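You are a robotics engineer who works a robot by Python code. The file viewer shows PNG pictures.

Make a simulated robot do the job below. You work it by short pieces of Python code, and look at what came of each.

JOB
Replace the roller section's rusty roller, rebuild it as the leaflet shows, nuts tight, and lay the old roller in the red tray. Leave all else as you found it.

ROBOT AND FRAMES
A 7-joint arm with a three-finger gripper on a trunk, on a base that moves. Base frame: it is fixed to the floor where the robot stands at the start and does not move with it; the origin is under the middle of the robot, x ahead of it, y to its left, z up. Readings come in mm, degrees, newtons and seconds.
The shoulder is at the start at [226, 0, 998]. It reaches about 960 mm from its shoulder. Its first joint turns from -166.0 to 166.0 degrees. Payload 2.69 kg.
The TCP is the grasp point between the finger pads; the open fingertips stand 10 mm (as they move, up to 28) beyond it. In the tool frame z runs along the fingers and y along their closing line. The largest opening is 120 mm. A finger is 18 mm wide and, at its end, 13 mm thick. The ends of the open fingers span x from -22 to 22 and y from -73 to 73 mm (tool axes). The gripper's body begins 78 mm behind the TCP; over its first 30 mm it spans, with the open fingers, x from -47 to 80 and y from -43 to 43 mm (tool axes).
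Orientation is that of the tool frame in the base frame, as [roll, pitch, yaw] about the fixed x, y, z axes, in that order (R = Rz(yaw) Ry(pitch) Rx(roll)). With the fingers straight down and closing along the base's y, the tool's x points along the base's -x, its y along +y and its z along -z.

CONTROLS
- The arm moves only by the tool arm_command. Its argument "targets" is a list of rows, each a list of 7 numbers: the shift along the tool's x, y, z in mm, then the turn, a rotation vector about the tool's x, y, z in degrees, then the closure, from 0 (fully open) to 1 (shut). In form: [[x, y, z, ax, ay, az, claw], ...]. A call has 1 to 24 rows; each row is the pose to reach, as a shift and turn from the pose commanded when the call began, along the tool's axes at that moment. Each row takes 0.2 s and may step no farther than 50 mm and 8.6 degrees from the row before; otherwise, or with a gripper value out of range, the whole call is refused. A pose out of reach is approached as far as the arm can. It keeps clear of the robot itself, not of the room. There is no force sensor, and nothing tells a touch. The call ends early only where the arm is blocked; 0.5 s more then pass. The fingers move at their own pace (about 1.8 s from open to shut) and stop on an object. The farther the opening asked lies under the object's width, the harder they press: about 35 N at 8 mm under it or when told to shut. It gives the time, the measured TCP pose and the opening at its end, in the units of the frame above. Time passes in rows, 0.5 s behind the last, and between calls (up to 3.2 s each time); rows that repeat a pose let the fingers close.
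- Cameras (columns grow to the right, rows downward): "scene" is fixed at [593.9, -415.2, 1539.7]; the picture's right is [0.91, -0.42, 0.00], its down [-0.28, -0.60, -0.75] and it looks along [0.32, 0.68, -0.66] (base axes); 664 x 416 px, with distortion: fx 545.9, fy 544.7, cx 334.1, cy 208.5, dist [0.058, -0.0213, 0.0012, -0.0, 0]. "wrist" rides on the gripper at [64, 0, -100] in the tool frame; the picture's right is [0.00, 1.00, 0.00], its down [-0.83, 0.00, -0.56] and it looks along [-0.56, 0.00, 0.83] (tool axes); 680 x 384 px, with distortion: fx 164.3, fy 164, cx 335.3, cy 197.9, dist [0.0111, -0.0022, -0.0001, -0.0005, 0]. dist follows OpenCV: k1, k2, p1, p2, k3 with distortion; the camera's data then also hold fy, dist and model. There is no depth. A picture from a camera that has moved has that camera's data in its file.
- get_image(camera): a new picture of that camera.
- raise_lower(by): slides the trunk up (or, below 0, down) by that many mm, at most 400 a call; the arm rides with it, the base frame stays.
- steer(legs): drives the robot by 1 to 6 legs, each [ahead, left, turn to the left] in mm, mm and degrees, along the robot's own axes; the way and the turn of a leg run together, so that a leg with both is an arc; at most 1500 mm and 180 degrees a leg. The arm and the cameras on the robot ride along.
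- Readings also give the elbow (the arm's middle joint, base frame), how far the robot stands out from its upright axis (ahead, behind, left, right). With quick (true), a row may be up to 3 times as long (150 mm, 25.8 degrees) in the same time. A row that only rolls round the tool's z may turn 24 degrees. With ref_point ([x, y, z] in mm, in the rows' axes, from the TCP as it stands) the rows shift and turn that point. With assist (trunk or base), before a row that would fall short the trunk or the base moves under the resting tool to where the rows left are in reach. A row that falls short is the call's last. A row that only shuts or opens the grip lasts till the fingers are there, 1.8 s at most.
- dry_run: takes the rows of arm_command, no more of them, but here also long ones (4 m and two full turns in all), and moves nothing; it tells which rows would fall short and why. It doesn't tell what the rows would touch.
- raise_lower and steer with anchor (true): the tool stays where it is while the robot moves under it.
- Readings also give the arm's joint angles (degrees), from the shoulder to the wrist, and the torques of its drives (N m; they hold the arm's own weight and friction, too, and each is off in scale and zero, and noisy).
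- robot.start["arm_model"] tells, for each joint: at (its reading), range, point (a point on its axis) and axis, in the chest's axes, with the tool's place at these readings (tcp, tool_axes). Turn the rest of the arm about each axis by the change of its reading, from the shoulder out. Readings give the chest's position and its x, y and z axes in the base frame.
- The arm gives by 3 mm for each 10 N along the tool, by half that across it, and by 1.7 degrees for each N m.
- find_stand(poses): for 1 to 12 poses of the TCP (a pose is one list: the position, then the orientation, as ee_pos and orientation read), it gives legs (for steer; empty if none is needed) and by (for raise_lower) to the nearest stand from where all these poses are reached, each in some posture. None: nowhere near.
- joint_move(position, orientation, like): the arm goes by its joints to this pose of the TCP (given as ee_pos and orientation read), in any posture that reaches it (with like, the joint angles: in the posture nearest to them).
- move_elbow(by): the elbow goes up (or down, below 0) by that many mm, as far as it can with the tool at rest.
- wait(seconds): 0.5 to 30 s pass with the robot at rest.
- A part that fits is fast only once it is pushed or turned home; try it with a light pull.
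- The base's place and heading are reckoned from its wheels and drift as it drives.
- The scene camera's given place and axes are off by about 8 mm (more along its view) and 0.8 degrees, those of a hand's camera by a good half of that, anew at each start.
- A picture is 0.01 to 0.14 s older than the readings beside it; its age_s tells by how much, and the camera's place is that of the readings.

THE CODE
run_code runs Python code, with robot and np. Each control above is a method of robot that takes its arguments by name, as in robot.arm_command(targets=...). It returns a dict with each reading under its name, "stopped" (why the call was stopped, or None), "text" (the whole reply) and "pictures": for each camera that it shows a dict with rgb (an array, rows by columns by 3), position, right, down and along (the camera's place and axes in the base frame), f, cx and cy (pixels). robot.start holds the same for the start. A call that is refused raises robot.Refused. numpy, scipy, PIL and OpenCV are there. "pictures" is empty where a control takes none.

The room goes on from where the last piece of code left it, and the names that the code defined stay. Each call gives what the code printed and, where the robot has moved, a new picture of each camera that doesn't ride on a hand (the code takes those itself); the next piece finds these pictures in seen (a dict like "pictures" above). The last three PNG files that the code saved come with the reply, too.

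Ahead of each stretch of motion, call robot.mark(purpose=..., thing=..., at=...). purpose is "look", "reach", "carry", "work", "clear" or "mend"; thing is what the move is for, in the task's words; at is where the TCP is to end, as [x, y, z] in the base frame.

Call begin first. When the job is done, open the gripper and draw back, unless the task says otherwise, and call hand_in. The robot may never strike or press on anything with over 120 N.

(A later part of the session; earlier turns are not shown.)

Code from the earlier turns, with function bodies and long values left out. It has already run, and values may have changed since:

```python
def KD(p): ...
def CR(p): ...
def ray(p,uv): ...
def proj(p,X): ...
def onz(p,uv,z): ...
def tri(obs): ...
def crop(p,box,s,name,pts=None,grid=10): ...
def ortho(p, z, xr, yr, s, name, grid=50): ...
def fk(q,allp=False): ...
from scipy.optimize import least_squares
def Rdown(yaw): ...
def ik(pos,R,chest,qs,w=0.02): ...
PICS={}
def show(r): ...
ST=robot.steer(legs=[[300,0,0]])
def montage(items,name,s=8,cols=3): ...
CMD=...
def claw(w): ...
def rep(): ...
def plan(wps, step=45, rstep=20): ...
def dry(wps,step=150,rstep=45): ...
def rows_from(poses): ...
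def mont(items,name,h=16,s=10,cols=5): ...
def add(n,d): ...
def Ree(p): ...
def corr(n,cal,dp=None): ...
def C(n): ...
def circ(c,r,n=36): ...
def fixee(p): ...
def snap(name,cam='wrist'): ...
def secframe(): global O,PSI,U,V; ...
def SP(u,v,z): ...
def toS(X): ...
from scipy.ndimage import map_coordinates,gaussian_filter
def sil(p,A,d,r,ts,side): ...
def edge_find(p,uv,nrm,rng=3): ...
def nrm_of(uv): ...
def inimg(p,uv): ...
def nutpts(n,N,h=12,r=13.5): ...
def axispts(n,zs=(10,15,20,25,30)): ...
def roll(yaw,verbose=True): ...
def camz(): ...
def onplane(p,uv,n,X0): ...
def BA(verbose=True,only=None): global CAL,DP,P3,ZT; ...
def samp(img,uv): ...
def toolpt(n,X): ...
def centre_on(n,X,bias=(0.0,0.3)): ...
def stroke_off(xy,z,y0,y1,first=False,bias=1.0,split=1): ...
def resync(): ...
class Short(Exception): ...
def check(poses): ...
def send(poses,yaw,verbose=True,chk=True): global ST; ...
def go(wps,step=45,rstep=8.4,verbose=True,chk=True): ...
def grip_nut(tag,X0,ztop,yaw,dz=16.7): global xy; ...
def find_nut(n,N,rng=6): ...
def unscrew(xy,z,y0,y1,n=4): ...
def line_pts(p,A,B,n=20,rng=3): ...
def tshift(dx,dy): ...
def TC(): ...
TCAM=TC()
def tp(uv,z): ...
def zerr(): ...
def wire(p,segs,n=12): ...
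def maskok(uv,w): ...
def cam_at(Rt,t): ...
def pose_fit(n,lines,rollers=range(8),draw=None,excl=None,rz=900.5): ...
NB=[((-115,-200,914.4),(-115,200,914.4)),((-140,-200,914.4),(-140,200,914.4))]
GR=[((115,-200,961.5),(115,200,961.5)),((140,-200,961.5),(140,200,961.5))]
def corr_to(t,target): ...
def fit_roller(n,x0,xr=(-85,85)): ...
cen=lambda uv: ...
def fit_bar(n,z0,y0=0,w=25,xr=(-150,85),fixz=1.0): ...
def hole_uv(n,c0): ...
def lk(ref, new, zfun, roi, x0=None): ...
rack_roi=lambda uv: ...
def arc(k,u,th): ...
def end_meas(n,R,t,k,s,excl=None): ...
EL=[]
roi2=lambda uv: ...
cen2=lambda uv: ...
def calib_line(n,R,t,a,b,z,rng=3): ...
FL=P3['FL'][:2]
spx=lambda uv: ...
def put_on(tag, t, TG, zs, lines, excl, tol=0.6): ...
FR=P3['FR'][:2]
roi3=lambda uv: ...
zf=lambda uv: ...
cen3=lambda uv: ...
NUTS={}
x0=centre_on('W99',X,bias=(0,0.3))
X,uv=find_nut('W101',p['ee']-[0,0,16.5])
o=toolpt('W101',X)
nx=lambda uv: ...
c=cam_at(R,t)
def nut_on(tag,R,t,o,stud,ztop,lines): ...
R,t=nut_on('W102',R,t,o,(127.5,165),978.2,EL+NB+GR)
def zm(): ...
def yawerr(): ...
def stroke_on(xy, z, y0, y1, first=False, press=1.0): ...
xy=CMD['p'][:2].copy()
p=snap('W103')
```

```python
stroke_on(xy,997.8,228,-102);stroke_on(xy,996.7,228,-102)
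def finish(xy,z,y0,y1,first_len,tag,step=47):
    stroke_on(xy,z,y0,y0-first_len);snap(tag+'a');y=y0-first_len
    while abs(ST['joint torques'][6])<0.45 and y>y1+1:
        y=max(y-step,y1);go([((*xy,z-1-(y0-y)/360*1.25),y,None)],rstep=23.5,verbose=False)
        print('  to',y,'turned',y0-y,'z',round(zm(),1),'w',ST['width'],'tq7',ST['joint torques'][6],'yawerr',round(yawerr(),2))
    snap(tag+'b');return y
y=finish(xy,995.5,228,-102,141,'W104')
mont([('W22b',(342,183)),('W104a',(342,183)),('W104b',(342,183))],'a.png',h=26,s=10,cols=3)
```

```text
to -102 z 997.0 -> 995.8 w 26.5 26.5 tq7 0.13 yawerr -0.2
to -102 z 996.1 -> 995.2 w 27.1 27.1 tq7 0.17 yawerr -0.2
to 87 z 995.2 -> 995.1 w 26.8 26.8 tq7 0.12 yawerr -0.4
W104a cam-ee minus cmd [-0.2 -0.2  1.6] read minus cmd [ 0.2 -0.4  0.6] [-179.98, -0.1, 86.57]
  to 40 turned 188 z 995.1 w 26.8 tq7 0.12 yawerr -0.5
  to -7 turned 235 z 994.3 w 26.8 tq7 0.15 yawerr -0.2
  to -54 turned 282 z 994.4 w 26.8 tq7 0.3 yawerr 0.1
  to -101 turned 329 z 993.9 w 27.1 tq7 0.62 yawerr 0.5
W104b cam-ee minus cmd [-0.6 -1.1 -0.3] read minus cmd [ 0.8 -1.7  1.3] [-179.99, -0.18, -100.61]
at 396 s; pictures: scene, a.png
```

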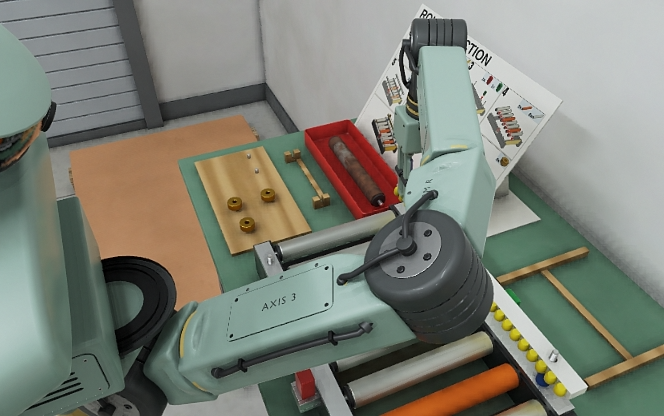

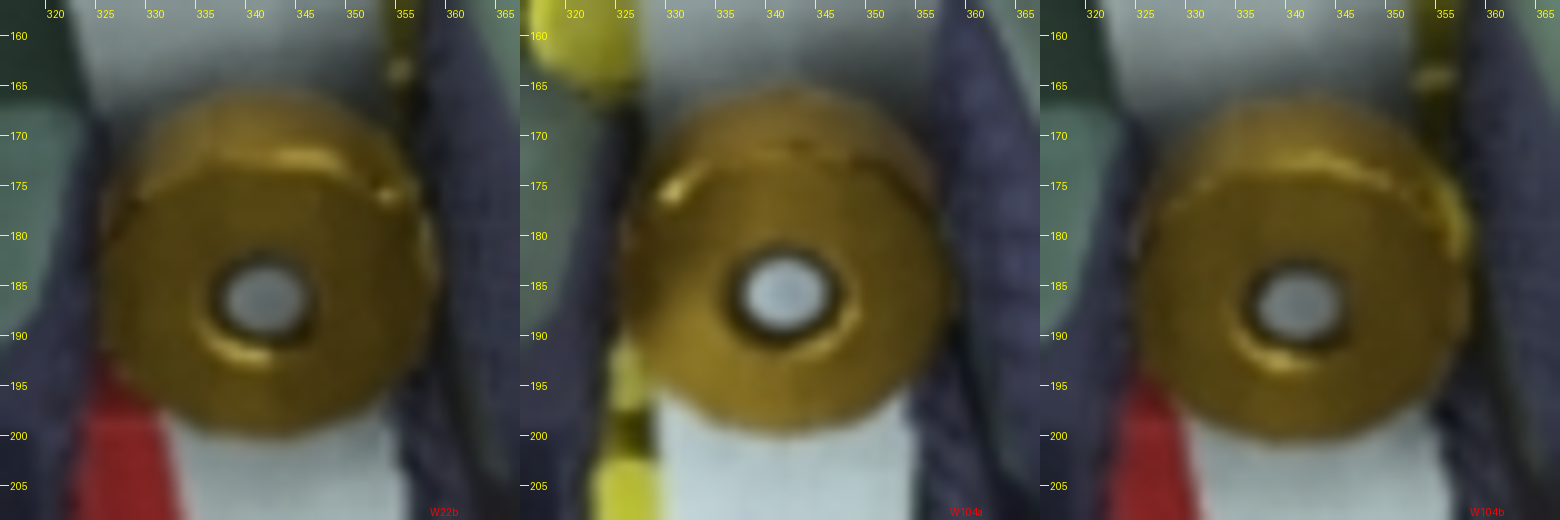

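```python
def phase(n,zt=16.3):
    p=PICS[n];X,uv=find_nut(n,p['ee']-[0,0,zt]);o=toolpt(n,X);c=dict(TCAM);c['rgb']=p['rgb']
    im=p['rgb'].astype(float);br=(im[...,0]+im[...,1])/2-im[...,2];A=np.radians(np.arange(115,246,2.));rs=np.arange(11,16,.05);r=[]
    for a in A:
        e=np.array([np.cos(a),np.sin(a),0]);P=proj(c,o+np.outer(rs,e))
        prof=np.array([map_coordinates(im[...,k],[P[:,1],P[:,0]],order=3) for k in range(3)]);g=np.linalg.norm(np.gradient(gaussian_filter(prof,(0,4)),axis=1),axis=0);r.append(rs[g.argmax()])
    r=np.array(r);out=[]
    for m in(10,12,16):
        M=np.c_[np.ones(len(A)),np.cos(A),np.sin(A),np.cos(2*A),np.sin(2*A),np.cos(m*A),np.sin(m*A)];s=least_squares(lambda x:M@x-r,np.r_[13.5,np.zeros(6)],loss='cauchy',f_scale=.15).x
        out.append((m,round(np.hypot(*s[-2:]),2),round(np.degrees(np.arctan2(s[-1],s[-2]))/m,1)))
    print(n,'w',p['width'],'yaw',round(p['ori'][2],1),out);return out[1][2]
for n in('W5','W6','W7','W9','W10','W16','W17','W22b','W26b','W101','W103','W104a','W104b'): phase(n)
```

```text
W5 w 26.8 yaw -68.0 [(10, np.float64(0.04), np.float64(-16.6)), (12, np.float64(0.13), np.float64(-5.8)), (16, np.float64(0.07), np.float64(5.6))]
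W6 w 26.8 yaw 49.9 [(10, np.float64(0.22), np.float64(-12.6)), (12, np.float64(0.21), np.float64(-7.8)), (16, np.float64(0.14), np.float64(3.8))]
W7 w 26.8 yaw -91.7 [(10, np.float64(0.16), np.float64(-11.1)), (12, np.float64(0.18), np.float64(-6.2)), (16, np.float64(0.06), np.float64(-6.8))]
W9 w 26.8 yaw -66.3 [(10, np.float64(0.15), np.float64(-18.0)), (12, np.float64(0.1), np.float64(-12.7)), (16, np.float64(0.04), np.float64(4.1))]
W10 w 26.8 yaw -90.0 [(10, np.float64(0.12), np.float64(-16.0)), (12, np.float64(0.3), np.float64(-14.3)), (16, np.float64(0.02), np.float64(-9.8))]
W16 w 26.7 yaw -123.9 [(10, np.float64(0.22), np.float64(-13.2)), (12, np.float64(0.14), np.float64(-5.5)), (16, np.float64(0.17), np.float64(7.0))]
W17 w 26.7 yaw -154.9 [(10, np.float64(0.05), np.float64(-16.7)), (12, np.float64(0.13), np.float64(-4.1)), (16, np.float64(0.05), np.float64(-2.2))]
W22b w 26.5 yaw -101.9 [(10, np.float64(0.09), np.float64(-16.6)), (12, np.float64(0.18), np.float64(-7.4)), (16, np.float64(0.04), np.float64(-9.7))]
W26b w 26.9 yaw -142.1 [(10, np.float64(0.3), np.float64(-13.0)), (12, np.float64(0.19), np.float64(9.9)), (16, np.float64(0.13), np.float64(10.8))]
W101 w 26.5 yaw -132.4 [(10, np.float64(0.38), np.float64(-11.7)), (12, np.float64(0.1), np.float64(-1.5)), (16, np.float64(0.14), np.float64(9.4))]
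W103 w 26.5 yaw -101.9 [(10, np.float64(0.06), np.float64(-12.0)), (12, np.float64(0.13), np.float64(4.2)), (16, np.float64(0.2), np.float64(-4.0))]
W104a w 26.8 yaw 86.6 [(10, np.float64(0.09), np.float64(6.8)), (12, np.float64(0.12), np.float64(-1.4)), (16, np.float64(0.1), np.float64(-4.4))]
W104b w 27.1 yaw -100.6 [(10, np.float64(0.13), np.float64(12.9)), (12, np.float64(0.14), np.float64(6.8)), (16, np.float64(0.07), np.float64(5.4))]
at 396 s; pictures: none, as the robot has not moved
```

```python
go([(None,None,claw(38)),(None,-50,None),(None,None,1.0)],rstep=23.5,verbose=False);print('w',ST['width'],'tq7',ST['joint torques'][6]);snap('W105a')
for y in(-60,-70,-80,-90):
    go([(None,y,None)],rstep=23.5,verbose=False);print(y,'w',ST['width'],'tq7',ST['joint torques'][6],'yawerr',round(yawerr(),2));snap('W105_%d'%-y)
mont([(n,(342,185)) for n in('W105a','W105_60','W105_70','W105_80','W105_90')],'a.png',h=20,s=8,cols=5)
for n in('W105a','W105_60','W105_70','W105_80','W105_90'): phase(n)
```

```text
w 26.8 tq7 0.05
W105a cam-ee minus cmd [ 0.5 -0.7  0.8] read minus cmd [ 1.5 -0.1  0.3] [179.93, 0.01, -49.8]
-60 w 26.7 tq7 0.29 yawerr 0.7
W105_60 cam-ee minus cmd [ 0.2 -0.7  1.4] read minus cmd [ 1.8 -0.6  0.3] [-179.89, -0.17, -59.5]
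-70 w 26.7 tq7 0.22 yawerr 0.7
W105_70 cam-ee minus cmd [ 0.4 -0.6  0.4] read minus cmd [ 0.9 -0.7  1.9] [179.94, -0.28, -69.35]
-80 w 26.5 tq7 0.26 yawerr 0.6
W105_80 cam-ee minus cmd [-0.1 -1.7 -0.1] read minus cmd [ 0.7 -0.9  1.9] [-179.97, -0.24, -79.42]
-90 w 26.9 tq7 0.7 yawerr 1.3
W105_90 cam-ee minus cmd [ 1.4 -0.7  0.3] read minus cmd [ 0.4 -1.1  1.9] [-179.89, -0.43, -88.75]
W105a w 26.8 yaw -49.8 [(10, np.float64(0.24), np.float64(-6.6)), (12, np.float64(0.32), np.float64(-2.3)), (16, np.float64(0.1), np.float64(11.1))]
W105_60 w 26.7 yaw -59.5 [(10, np.float64(0.19), np.float64(-13.8)), (12, np.float64(0.27), np.float64(-3.7)), (16, np.float64(0.17), np.float64(9.1))]
W105_70 w 26.7 yaw -69.4 [(10, np.float64(0.09), np.float64(-16.2)), (12, np.float64(0.2), np.float64(-6.2)), (16, np.float64(0.12), np.float64(5.7))]
W105_80 w 26.5 yaw -79.4 [(10, np.float64(0.17), np.float64(-16.4)), (12, np.float64(0.2), np.float64(-8.6)), (16, np.float64(0.1), np.float64(6.4))]
W105_90 w 26.9 yaw -88.7 [(10, np.float64(0.11), np.float64(-15.7)), (12, np.float64(0.13), np.float64(-11.7)), (16, np.float64(0.01), np.float64(-8.0))]
at 401 s; pictures: scene, a.png
```

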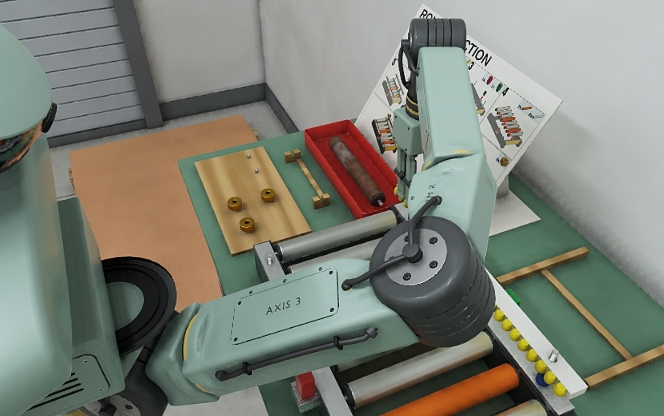

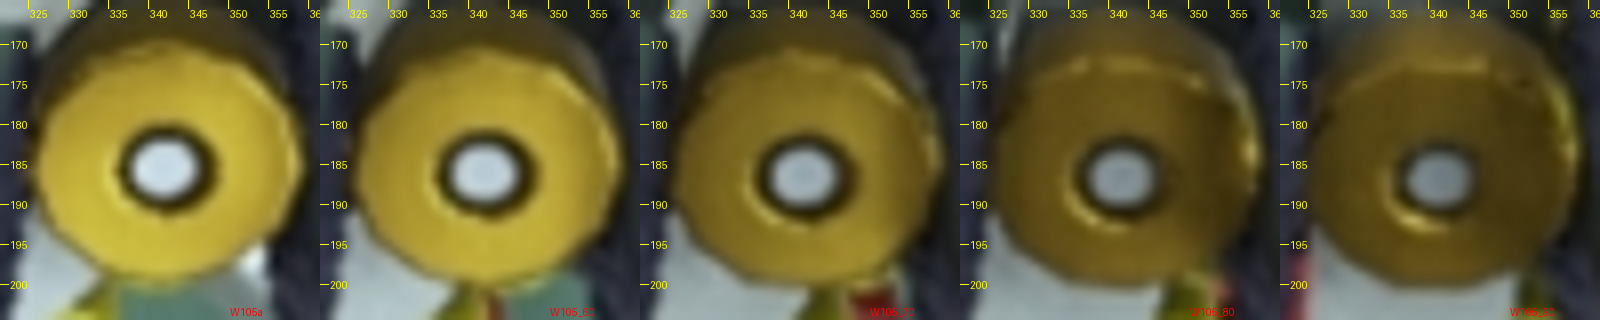

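```python
for y in(-98,-106):
    go([(None,y,None)],rstep=23.5,verbose=False);print(y,'w',ST['width'],'tq',ST['joint torques'],'yawerr',round(yawerr(),2),ST['ee_pos'],ST['joint angles'][6]);snap('W105_%d'%-y);phase('W105_%d'%-y)
mont([(n,(342,185)) for n in('W104b','W105_80','W105_90','W105_98','W105_106')],'a.png',h=20,s=8,cols=5)
```

```text
-98 w 26.9 tq [-0.16, 16.94, 10.35, -2.22, 0.82, 0.14, 0.45] yawerr 1.0 [998.4, 142.8, 994.2] 159.4
W105_98 cam-ee minus cmd [1.7 0.5 0.5] read minus cmd [ 2.4 -0.1  0.8] [179.98, -0.02, -97.11]
W105_98 w 26.9 yaw -97.1 [(10, np.float64(0.17), np.float64(16.8)), (12, np.float64(0.2), np.float64(10.5)), (16, np.float64(0.09), np.float64(-10.8))]
-106 w 26.9 tq [0.43, 17.21, 9.05, -2.64, 0.44, -0.09, 0.28] yawerr 0.5 [998.6, 142.6, 994.3] 167.2
W105_106 cam-ee minus cmd [ 0.8 -0.5 -1.1] read minus cmd [ 2.6 -0.3  0.9] [-179.97, 0.19, -105.64]
W105_106 w 26.9 yaw -105.6 [(10, np.float64(0.21), np.float64(15.0)), (12, np.float64(0.31), np.float64(11.1)), (16, np.float64(0.09), np.float64(3.5))]
at 402 s; pictures: scene, a.png
```

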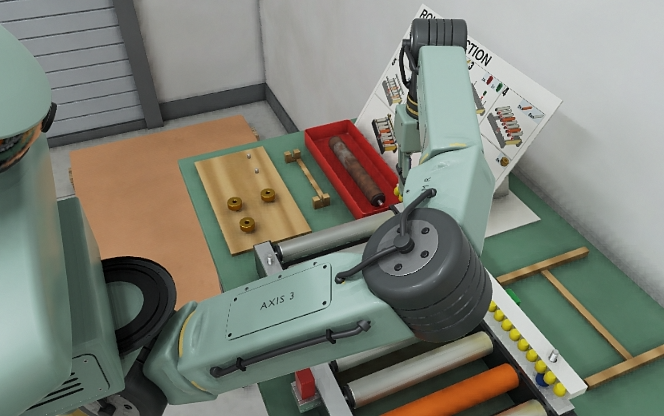

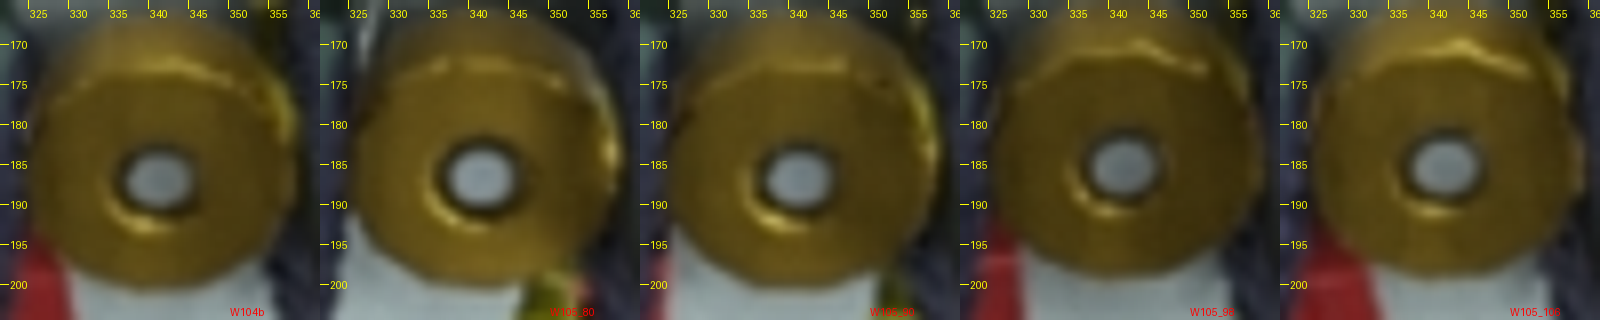

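```python
robot.mark(purpose='work',thing='far left nut',at=[*xy,997])
go([(None,None,claw(38)),((*xy,997.8),60,None),(None,None,1.0)],rstep=23.5,verbose=False);print('w',ST['width'],'tq7',ST['joint torques'][6],zm());snap('W106_60');phase('W106_60',19)
for y in(50,40,30,20,10):
    go([(None,y,None)],rstep=23.5,verbose=False);print(y,'w',ST['width'],'tq7',ST['joint torques'][6],'yawerr',round(yawerr(),2),round(zm(),1));snap('W106_%d'%y);phase('W106_%d'%y,19)
mont([('W106_%d'%y,(342,183)) for y in(60,50,40,30,20,10)],'a.png',h=20,s=10,cols=3)
```

```text
w 26.9 tq7 0.2 997.042404762638
W106_60 cam-ee minus cmd [ 0.5  0.9 -1.1] read minus cmd [ 0.7 -0.3 -0.4] [-179.97, -0.01, 60.24]
W106_60 w 26.9 yaw 60.2 [(10, np.float64(0.27), np.float64(-7.0)), (12, np.float64(0.19), np.float64(-10.2)), (16, np.float64(0.17), np.float64(2.4))]
50 w 26.9 tq7 0.37 yawerr 0.4 997.2
W106_50 cam-ee minus cmd [-0.5  0.8 -0.8] read minus cmd [ 1.1 -0.6 -0.5] [179.92, 0.11, 50.26]
W106_50 w 26.9 yaw 50.3 [(10, np.float64(0.38), np.float64(-17.0)), (12, np.float64(0.29), np.float64(9.8)), (16, np.float64(0.24), np.float64(1.7))]
40 w 26.9 tq7 0.29 yawerr 0.4 997.2
W106_40 cam-ee minus cmd [-0.1  0.2 -1.2] read minus cmd [ 0.5 -0.6  0. ] [179.62, -0.0, 40.16]
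W106_40 w 26.9 yaw 40.2 [(10, np.float64(0.21), np.float64(-1.9)), (12, np.float64(0.29), np.float64(12.9)), (16, np.float64(0.13), np.float64(6.2))]
30 w 26.9 tq7 0.37 yawerr 0.6 997.3
W106_30 cam-ee minus cmd [-0.7  0.3 -1. ] read minus cmd [ 0.5 -0.2  0.1] [179.62, 0.26, 30.48]
W106_30 w 26.9 yaw 30.5 [(10, np.float64(0.23), np.float64(-13.0)), (12, np.float64(0.09), np.float64(-12.6)), (16, np.float64(0.1), np.float64(-8.6))]
20 w 26.9 tq7 0.41 yawerr 0.7 997.2
W106_20 cam-ee minus cmd [ 1.2  1.  -1.3] read minus cmd [ 1.  -0.3  0.1] [179.86, -0.18, 20.52]
W106_20 w 26.9 yaw 20.5 [(10, np.float64(0.11), np.float64(13.8)), (12, np.float64(0.15), np.float64(14.2)), (16, np.float64(0.07), np.float64(0.4))]
10 w 26.9 tq7 0.6 yawerr 1.0 996.4
W106_10 cam-ee minus cmd [ 1.5 -0.2 -0.9] read minus cmd [ 1.4 -0.7 -1.9] [179.85, -0.37, 10.99]
W106_10 w 26.9 yaw 11.0 [(10, np.float64(0.1), np.float64(-2.9)), (12, np.float64(0.18), np.float64(5.8)), (16, np.float64(0.06), np.float64(4.9))]
at 408 s; pictures: scene, a.png
```

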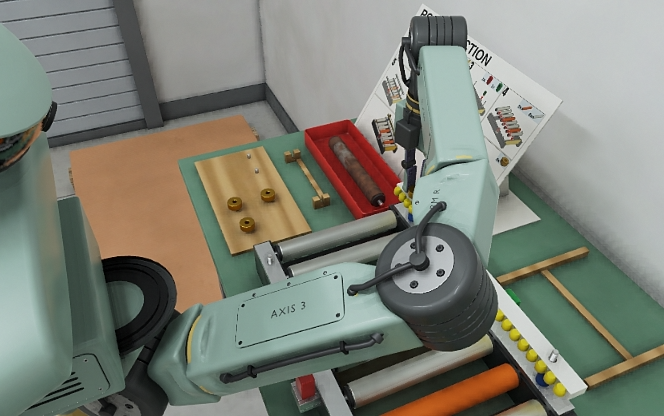

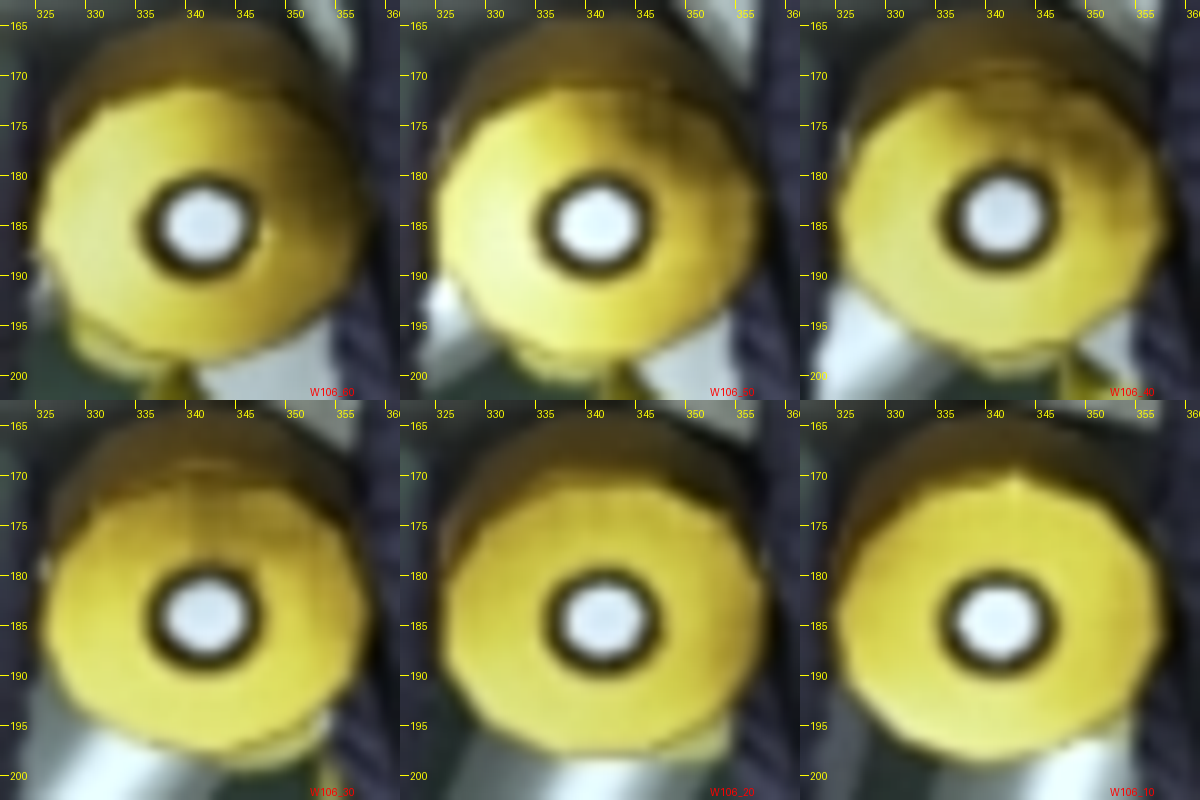

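```python
robot.mark(purpose='clear',thing='far left nut',at=[*xy,1030])
go([(None,None,claw(44)),((*xy,1030),25,None,16)],verbose=False)
N=NUTS['n3']
robot.mark(purpose='reach',thing='nut on the board',at=[N[0],N[1],889])
go([((900,250,1010),75,None),((818,345,955),120,None),((N[0],N[1],916),140,None,25)])
p=snap('W107');X,uv=find_nut('W107',N);print(X,toolpt('W107',X))
x0=centre_on('W107',X,bias=(0,0.3));xy=grip_nut('W108',x0,870.6,None,dz=19)
robot.mark(purpose='carry',thing='far right nut',at=[*FR,1001])
go([((*xy,917),None,None,14),((830,290,985),148,None),((900,20,1050),170,None),((970,-160,1066),185,None),((*FR,1058),190,None,20)])
p=snap('W109');X,uv=find_nut('W109',p['ee']-[0,0,18.3]);o=toolpt('W109',X);print(uv,o)
R,t=pose_fit('W109',EL+NB+GR,excl=nx,draw='a.png')
c=cam_at(R,t);crop(p,(290,120,400,230),8,'b.png',pts=np.r_[proj(c,circ([127.5,-165,978.2],3.2,12)),[uv]])
```

```text
t 413.7 ee [808.3, 361.5, 915.6] [-179.8, 0.1, 139.7] w 44.0 | err [-0.  -0.1 -0.4] [-0.22, 0.05, -0.3] 
   q [3.2, 103.8, -77.1, 107.1, -72.8, 98.0, -33.4] tq [0.18, 17.41, 11.0, -1.81, -0.04, 0.07, 0.05] elb [878.1, 13.8, 1090.7] ch 999.4
W107 cam-ee minus cmd [-0.1 -0.4 -0.1] read minus cmd [-0.  -0.1 -0.4] [-179.83, 0.16, 139.66]
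[809.3 361.  870.2] [-0.8  0.7 45.7]
W108a cam-ee minus cmd [-1.4 -0.9 -1. ] read minus cmd [-0.8 -0.  -0.9] [-179.85, 0.06, 139.6]
[808.  361.  870.6] [342.  183.5] [ 0.2  0.6 18. ]
t 415.9 ee [810.6, 362.1, 889.2] [-179.8, 0.1, 139.7] w 26.7 | err [ 1.4  0.4 -0.4] [-0.22, 0.05, -0.3] 
   q [3.4, 101.9, -79.7, 108.5, -75.2, 95.9, -33.0] tq [0.01, 17.71, 11.38, -1.12, -0.01, 0.0, 0.11] elb [878.3, 10.3, 1076.8] ch 999.5
W108b cam-ee minus cmd [-0.1 -0.  -1.4] read minus cmd [ 1.4  0.4 -0.4] [-179.8, 0.13, 139.61]
[809.2 361.7] [809.1 361.8 870.6] [341.6 183.8] [ 0.1  0.2 17.6]
t 420.2 ee [987.4, -188.0, 1059.2] [-179.8, -0.5, -170.2] w 26.7 | err [ 0.5 -0.6  1.2] [-0.28, 0.46, -0.2] 
   q [67.3, 109.6, -65.1, 85.0, -70.8, 115.5, -163.7] tq [0.61, 20.23, 10.43, -1.76, -0.07, 0.04, 0.16] elb [685.3, -297.6, 1132.3] ch 997.3
W109 cam-ee minus cmd [-1.3  0.   0.3] read minus cmd [ 0.5 -0.6  1.2] [-179.88, -0.38, -170.37]
[341.9 183.8] [-0.3  0.5 18.3]
W109 tool in section [126.61, -165.28, 1058.45] rpy [0.14, -0.37, -168.65] n 271 med 0.14 dx [0.18, -0.16, 0.17, -0.02, -0.01, 0.1]
at 420 s; pictures: scene, a.png, b.png
```

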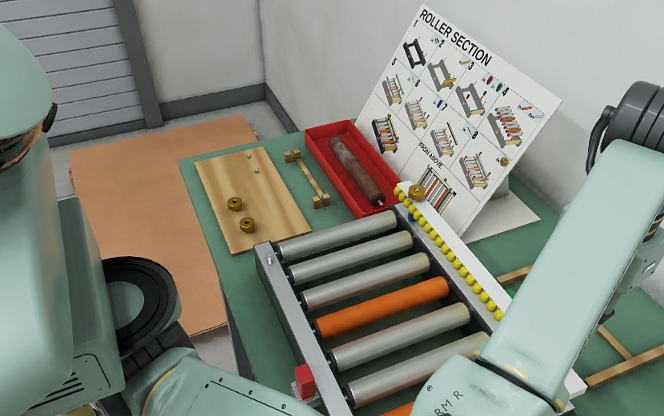

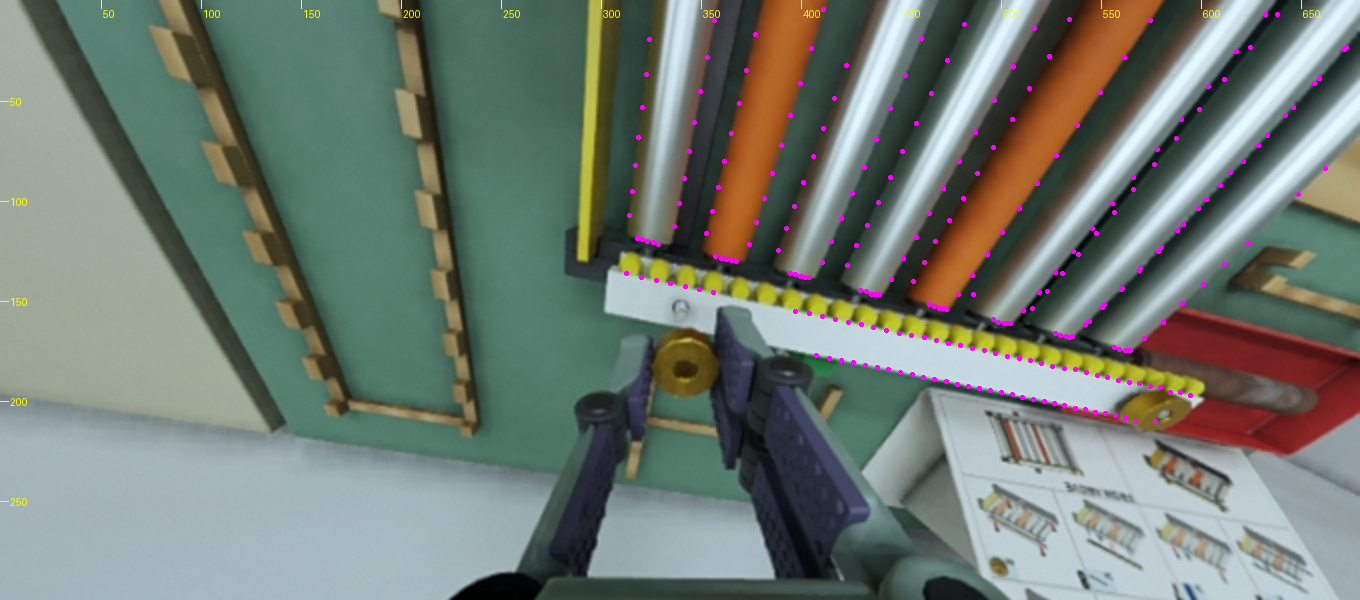

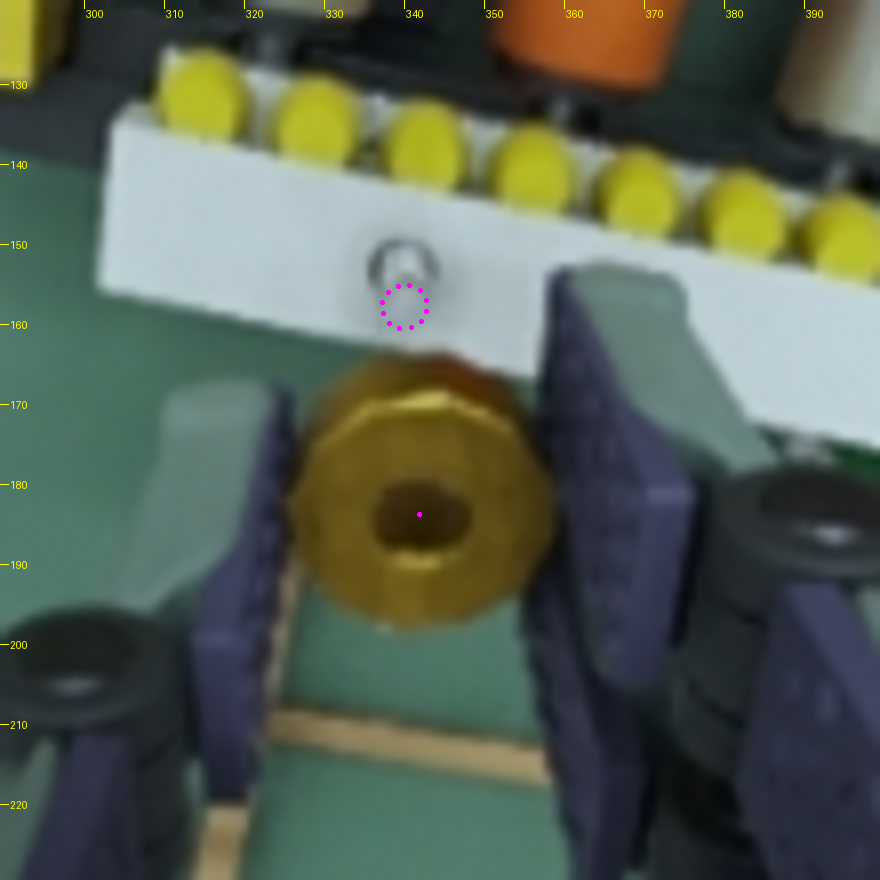

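```python
R,t=nut_on('W110',R,t,o,(127.5,-165),978.2+1.8,EL+NB+GR)
assert 998<zm()<1003
xy=CMD['p'][:2].copy();z=zm()
robot.mark(purpose='work',thing='far right nut',at=[*xy,997])
stroke_on(xy,z,190,-145,first=True,press=2.5);snap('W111a')
stroke_on(xy,1000.2,190,-145,press=.5);stroke_on(xy,999.1,190,-145,press=.5);snap('W111b')
mont([('W110c',(342,183)),('W111a',(342,183)),('W111b',(342,183))],'a.png',h=24,s=10,cols=3)
```

```text
W110 cam-ee minus cmd [-1.   0.3  0.1] read minus cmd [-0.5 -0.4 -0.7] [-179.84, -0.16, -170.06]
W110 tool in section [126.2, -164.65, 1014.48] rpy [0.16, -0.19, -168.37] n 241 med 0.15 dx [-1.17, 0.4, -0.65, -0.0, 0.03, 0.06]
zerr 0.9516446289578653
t 423.6 ee [987.6, -189.2, 1001.0] [180.0, -0.2, -170.0] w 26.7 | err [-0.8 -0.8  3.5] [-0.03, 0.2, -0.0] 
   q [70.4, 107.0, -70.9, 91.9, -71.4, 108.0, -163.1] tq [0.05, 16.16, 8.05, -1.95, -1.05, -0.99, 0.13] elb [674.2, -312.2, 1115.1] ch 999.5
zerr 3.20129667864353
W110c cam-ee minus cmd [-2.2  0.5  2.9] read minus cmd [-0.8 -0.8  3.5] [179.84, -0.36, -169.9]
W110c tool in section [127.26, -165.43, 1000.66] rpy [0.03, -0.35, -168.32] n 241 med 0.15 dx [0.25, 0.16, 0.26, -0.18, -0.05, -0.04]
[342.  183.7]
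to -145 z 1000.7 -> 999.8 w 26.7 26.7 tq7 0.16 yawerr -0.3
W111a cam-ee minus cmd [-1.1 -0.4  2.4] read minus cmd [0.4 0.9 3.2] [-179.91, 0.16, -145.24]
to -145 z 1000.3 -> 999.9 w 26.7 26.7 tq7 0.14 yawerr -0.5
to -145 z 999.1 -> 997.8 w 26.7 26.7 tq7 0.19 yawerr 0.0
W111b cam-ee minus cmd [-1.4  1.  -0.2] read minus cmd [0.1 1.7 1.1] [179.85, 0.09, -145.13]
at 444 s; pictures: scene, a.png
```

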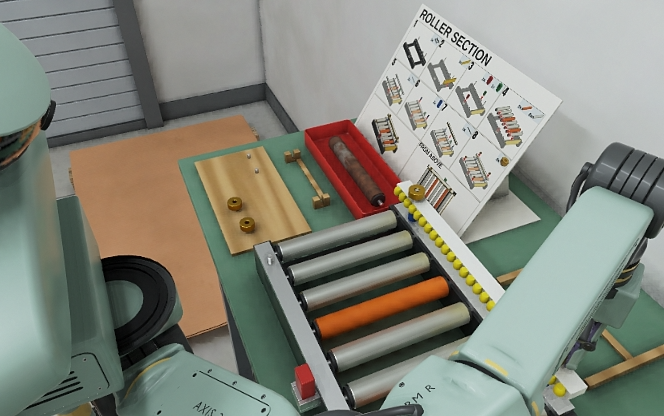

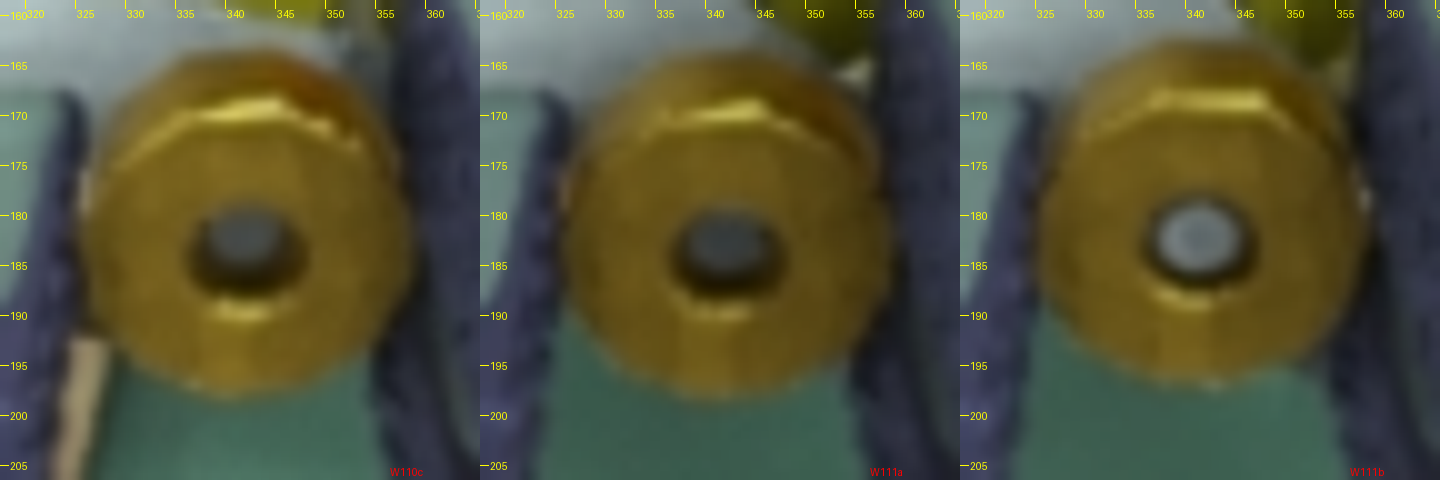

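```python
def steps(xy,z,ys,tag,zt=19):
    ns=[]
    for y in ys:
        go([((*xy,z),y,None)],rstep=23.5,verbose=False);n='%s_%d'%(tag,y);snap(n);ns.append(n)
        print('   y',y,'w',ST['width'],'tq7',ST['joint torques'][6],'yawerr',round(yawerr(),2),'z',round(zm(),1))
    return ns
stroke_on(xy,998.0,190,-35,press=.3);snap('W112')
ns=['W112']+steps(xy,996.7,[-57,-79,-101,-123,-145],'W112')
mont([(n,(342,183)) for n in ns],'a.png',h=20,s=10,cols=3)
for n in ns: phase(n,19)
```

```text
to -35 z 998.0 -> 997.2 w 27.0 27.0 tq7 0.1 yawerr -0.4
W112 cam-ee minus cmd [-1.7  2.7  0.2] read minus cmd [-1.7  2.2  0.3] [-179.95, 0.55, -35.4]
W112_-57 cam-ee minus cmd [-1.4  1.5  0.5] read minus cmd [-0.8  2.   0.9] [179.9, 0.66, -57.43]
   y -57 w 27.0 tq7 0.13 yawerr -0.3 z 997.4
W112_-79 cam-ee minus cmd [-1.3  2.  -0.3] read minus cmd [-0.3  1.5  0.9] [179.78, 0.21, -78.88]
   y -79 w 26.6 tq7 0.24 yawerr 0.0 z 997.0
W112_-101 cam-ee minus cmd [-2.  -1.6 -2.4] read minus cmd [-0.8 -0.9  1. ] [179.65, 0.25, -100.91]
   y -101 w 26.6 tq7 0.42 yawerr 0.0 z 996.0
W112_-123 cam-ee minus cmd [-2.  -0.5 -0.9] read minus cmd [-0.8 -0.2  0.8] [179.7, 0.08, -123.17]
   y -123 w 26.6 tq7 0.3 yawerr -0.1 z 996.6
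W112_-145 cam-ee minus cmd [-2.4 -0.3 -0.6] read minus cmd [-1.7  0.3  1.5] [179.84, -0.21, -145.05]
   y -145 w 26.6 tq7 0.38 yawerr 0.1 z 997.1
W112 w 27.0 yaw -35.4 [(10, np.float64(0.18), np.float64(-5.2)), (12, np.float64(0.19), np.float64(-5.6)), (16, np.float64(0.1), np.float64(5.5))]
W112_-57 w 27.0 yaw -57.4 [(10, np.float64(0.27), np.float64(-12.4)), (12, np.float64(0.13), np.float64(14.1)), (16, np.float64(0.06), np.float64(3.4))]
W112_-79 w 26.6 yaw -78.9 [(10, np.float64(0.17), np.float64(17.4)), (12, np.float64(0.17), np.float64(-11.0)), (16, np.float64(0.12), np.float64(3.2))]
W112_-101 w 26.6 yaw -100.9 [(10, np.float64(0.18), np.float64(13.4)), (12, np.float64(0.25), np.float64(14.5)), (16, np.float64(0.14), np.float64(-9.8))]
W112_-123 w 26.6 yaw -123.2 [(10, np.float64(0.11), np.float64(-14.8)), (12, np.float64(0.24), np.float64(9.0)), (16, np.float64(0.11), np.float64(-8.1))]
W112_-145 w 26.6 yaw -145.1 [(10, np.float64(0.11), np.float64(-15.1)), (12, np.float64(0.15), np.float64(10.4)), (16, np.float64(0.07), np.float64(7.2))]
at 454 s; pictures: scene, a.png
```

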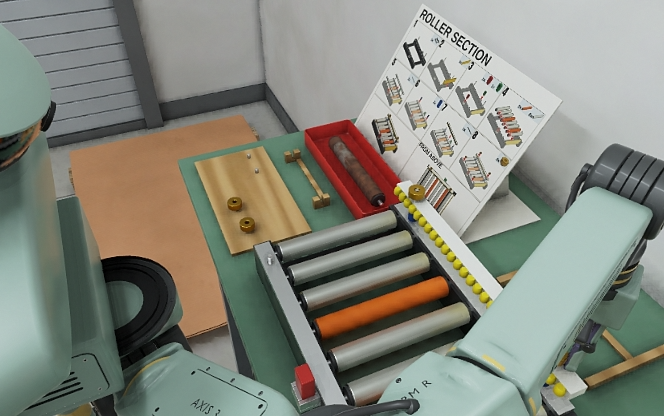

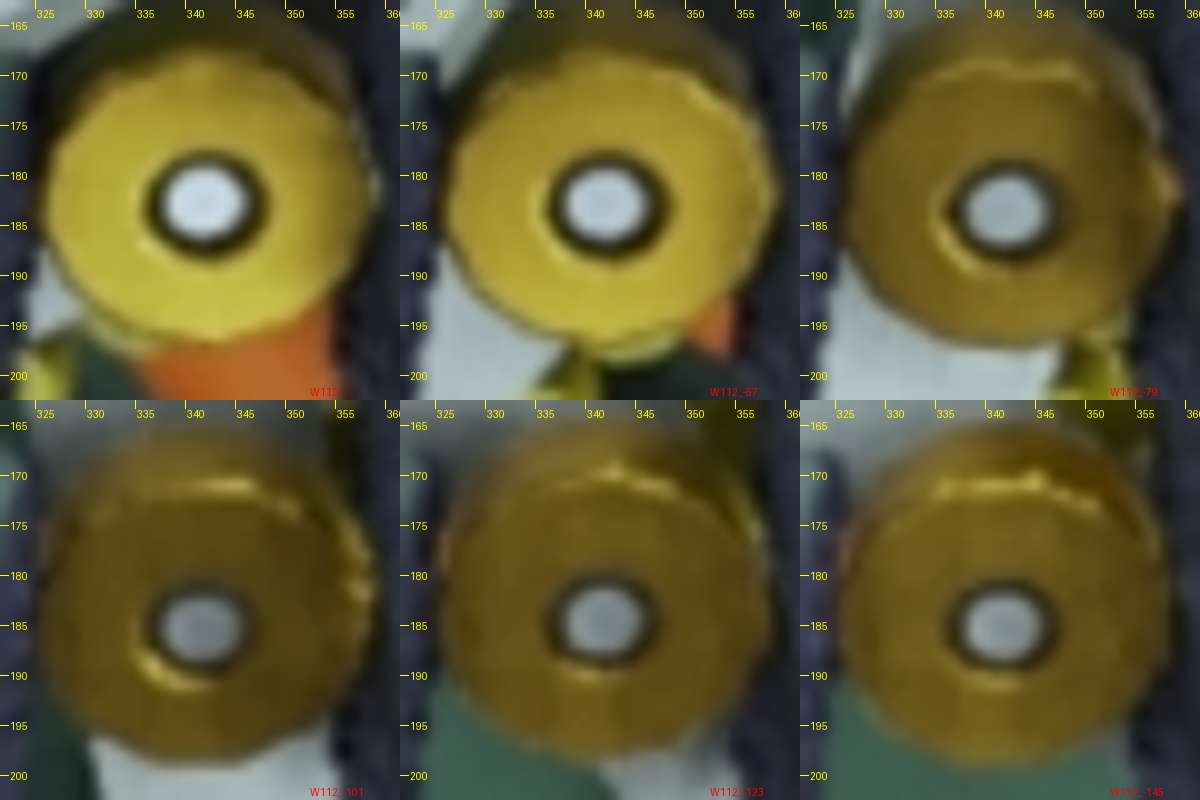

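```python
import inspect
robot.mark(purpose='work',thing='far right nut',at=[float(xy[0]),float(xy[1]),997.0])
go([((*xy,997.5),None,None),(None,None,claw(38)),(None,-55,None),(None,None,1.0)],rstep=23.5,verbose=False)
snap('FR5_0');print('w',ST['width'],'tq7',ST['joint torques'][6])
ns=['FR5_0']+steps(xy,997.0,[-78,-101,-124],'FR5')
for n in ns: phase(n,19)
mont([(n,(342,183)) for n in ns],'a.png',h=50,s=5,cols=2)
```

```text
FR5_0 cam-ee minus cmd [-0.5  0.1  0.2] read minus cmd [-0.2 -0.7  0.9] [179.87, -0.12, -54.94]
w 27.0 tq7 0.1
FR5_-78 cam-ee minus cmd [-2.2 -1.8  0.3] read minus cmd [-2.1 -1.6  1. ] [179.95, -0.09, -77.65]
   y -78 w 26.8 tq7 0.38 yawerr 0.4 z 997.7
FR5_-101 cam-ee minus cmd [-0.7  1.1  0.4] read minus cmd [-0.4  1.1  1.5] [179.92, -0.12, -100.77]
   y -101 w 26.8 tq7 0.37 yawerr 0.3 z 997.9
FR5_-124 cam-ee minus cmd [-0.6  0.9 -0.6] read minus cmd [-0.2  1.6  1.3] [179.7, -0.23, -123.58]
   y -124 w 26.8 tq7 0.42 yawerr 0.4 z 997.4
FR5_0 w 27.0 yaw -54.9 [(10, np.float64(0.1), np.float64(6.5)), (12, np.float64(0.19), np.float64(8.9)), (16, np.float64(0.15), np.float64(-1.6))]
FR5_-78 w 26.8 yaw -77.7 [(10, np.float64(0.21), np.float64(-15.7)), (12, np.float64(0.25), np.float64(-9.0)), (16, np.float64(0.19), np.float64(-2.1))]
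FR5_-101 w 26.8 yaw -100.8 [(10, np.float64(0.08), np.float64(16.5)), (12, np.float64(0.17), np.float64(-4.4)), (16, np.float64(0.14), np.float64(-7.6))]
FR5_-124 w 26.8 yaw -123.6 [(10, np.float64(0.06), np.float64(4.7)), (12, np.float64(0.01), np.float64(6.9)), (16, np.float64(0.26), np.float64(-3.8))]
at 459 s; pictures: scene, a.png
```

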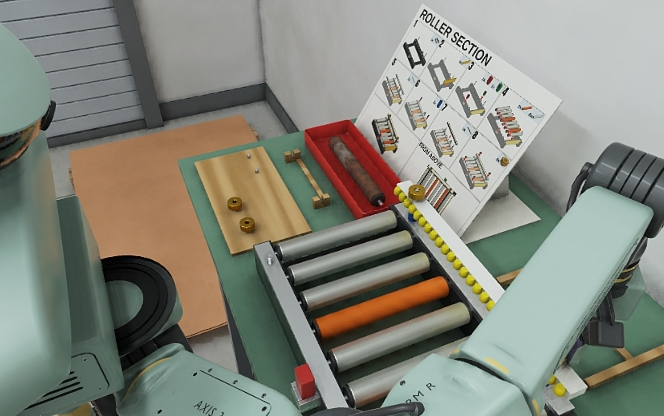

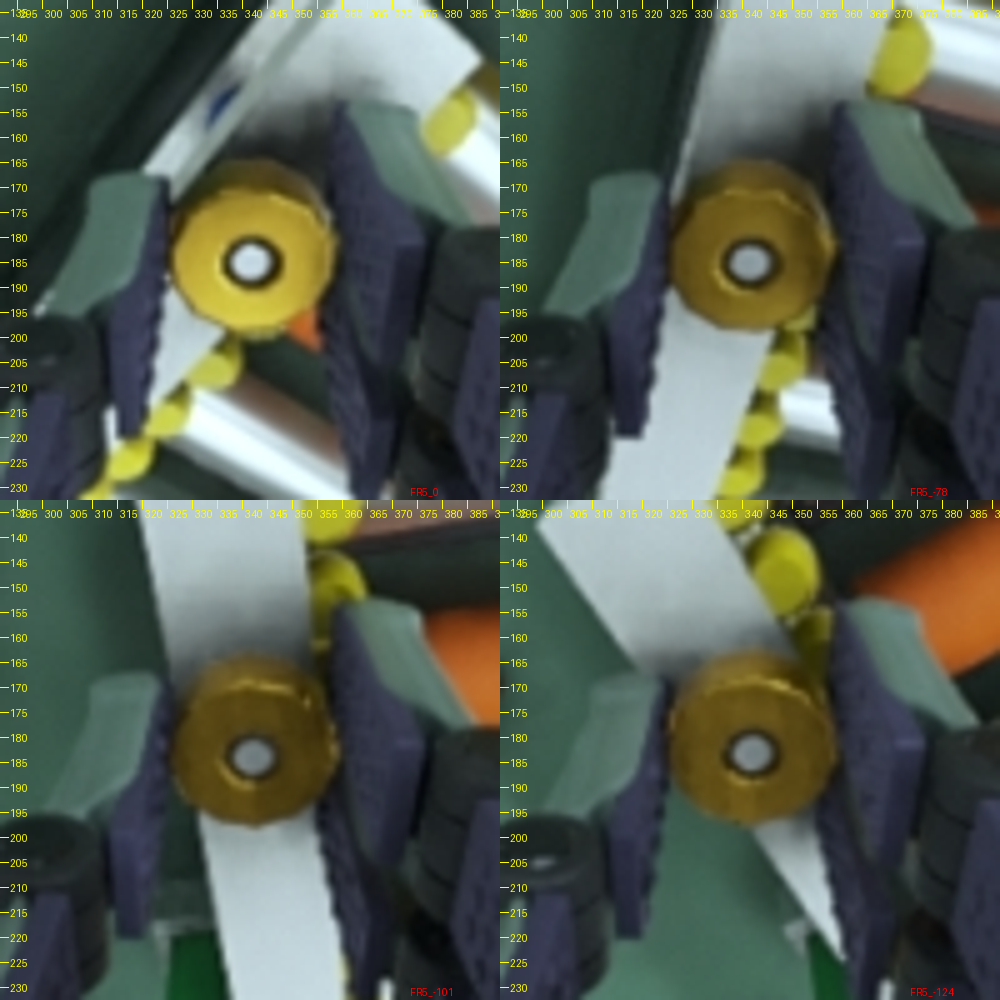

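```python
robot.mark(purpose='clear',thing='far right nut',at=[float(xy[0]),float(xy[1]),1030.0])
go([((*xy,997.5),None,claw(44)),((*xy,1030),-116,None)],verbose=False)
snap('W113')
N=np.array(NUTS['n1'][:2],float)
robot.mark(purpose='reach',thing='third nut',at=[float(N[0]),float(N[1]),889.6])
wp=[((900,20,1035),10,None),((790,230,1000),140,None),((*N,950),185,None),((*N,916),200,None)]
print(check(plan(wp,45,8.4)[0]))
go(wp)
p=snap('W114');X,uv=find_nut('W114',[*N,870.6]);print(X,uv,toolpt('W114',X))
x0=centre_on('W114',X,bias=(0,0.3));print(x0)
mont([('W113',(342,190)),('W114',(342,180),uv)],'a.png',h=50,s=5,cols=2)
```

```text
W113 cam-ee minus cmd [ 0.4  1.8 -1.8] read minus cmd [ 2.3  1.5 -2. ] [179.68, -0.06, -116.23]
(True, 'every row is in reach')
t 469.2 ee [748.3, 299.4, 914.8] [179.8, -0.1, -159.9] w 43.8 | err [ 0.7 -1.5 -1.2] [0.15, 0.16, 0.1] 
   q [10.0, 101.4, -70.6, 123.4, -69.5, 99.1, -83.3] tq [0.47, 15.71, 10.32, -2.17, 0.06, 0.0, 0.15] elb [879.1, -30.8, 1075.9] ch 997.4
W114 cam-ee minus cmd [ 1.  -1.4 -2.7] read minus cmd [ 0.7 -1.5 -1.2] [179.67, -0.05, -159.95]
[747.6 298.9 870.6] [340.2 169.7] [ 1.1 -0.5 42.7]
[746.8 299.8]
at 469 s; pictures: scene, a.png
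```

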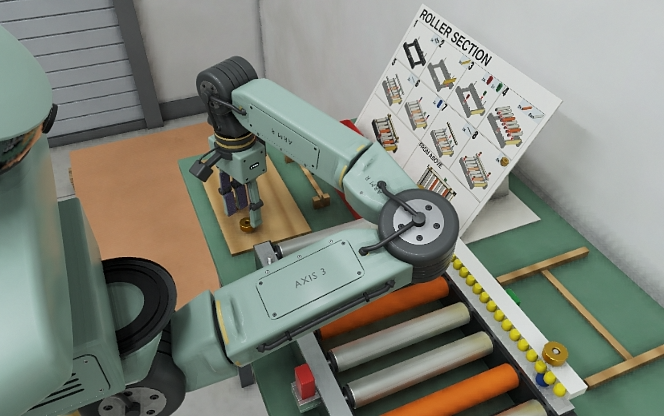

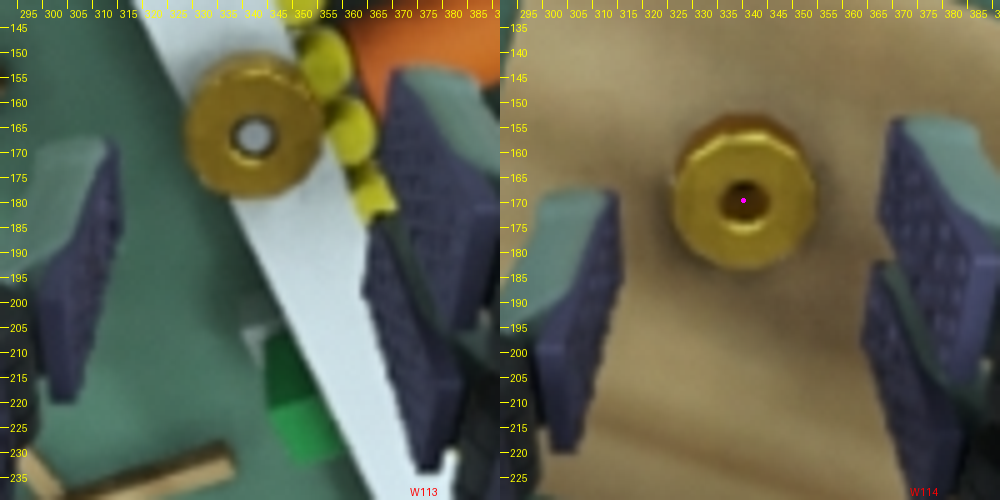

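```python
xy=grip_nut('W115',x0,870.6,None,dz=19);print(ST['elbow'])
```

```text
W115a cam-ee minus cmd [-0.4 -0.1 -1.2] read minus cmd [ 0.3  2.  -0.1] [179.72, -0.01, -160.19]
[746.6 299.3 870.6] [340.8 183.8] [-0.  -0.4 17.8]
t 471.4 ee [749.0, 300.7, 888.3] [179.9, -0.2, -160.1] w 27.0 | err [ 1.9  1.6 -1.3] [0.03, 0.22, -0.1] 
   q [10.3, 99.7, -73.6, 125.2, -72.5, 97.3, -82.8] tq [0.06, 15.63, 9.98, -1.73, 0.08, 0.03, 0.11] elb [880.5, -35.1, 1067.3] ch 997.3
W115b cam-ee minus cmd [ 0.6 -0.6 -1.7] read minus cmd [ 1.9  1.6 -1.3] [179.72, 0.1, -160.2]
[747.1 299.1] [746.2 298.3 870.6] [341.7 182.6] [ 1.4  0.2 17.3]
[880.5, -35.1, 1067.3]
at 471 s; pictures: scene, a.png
```

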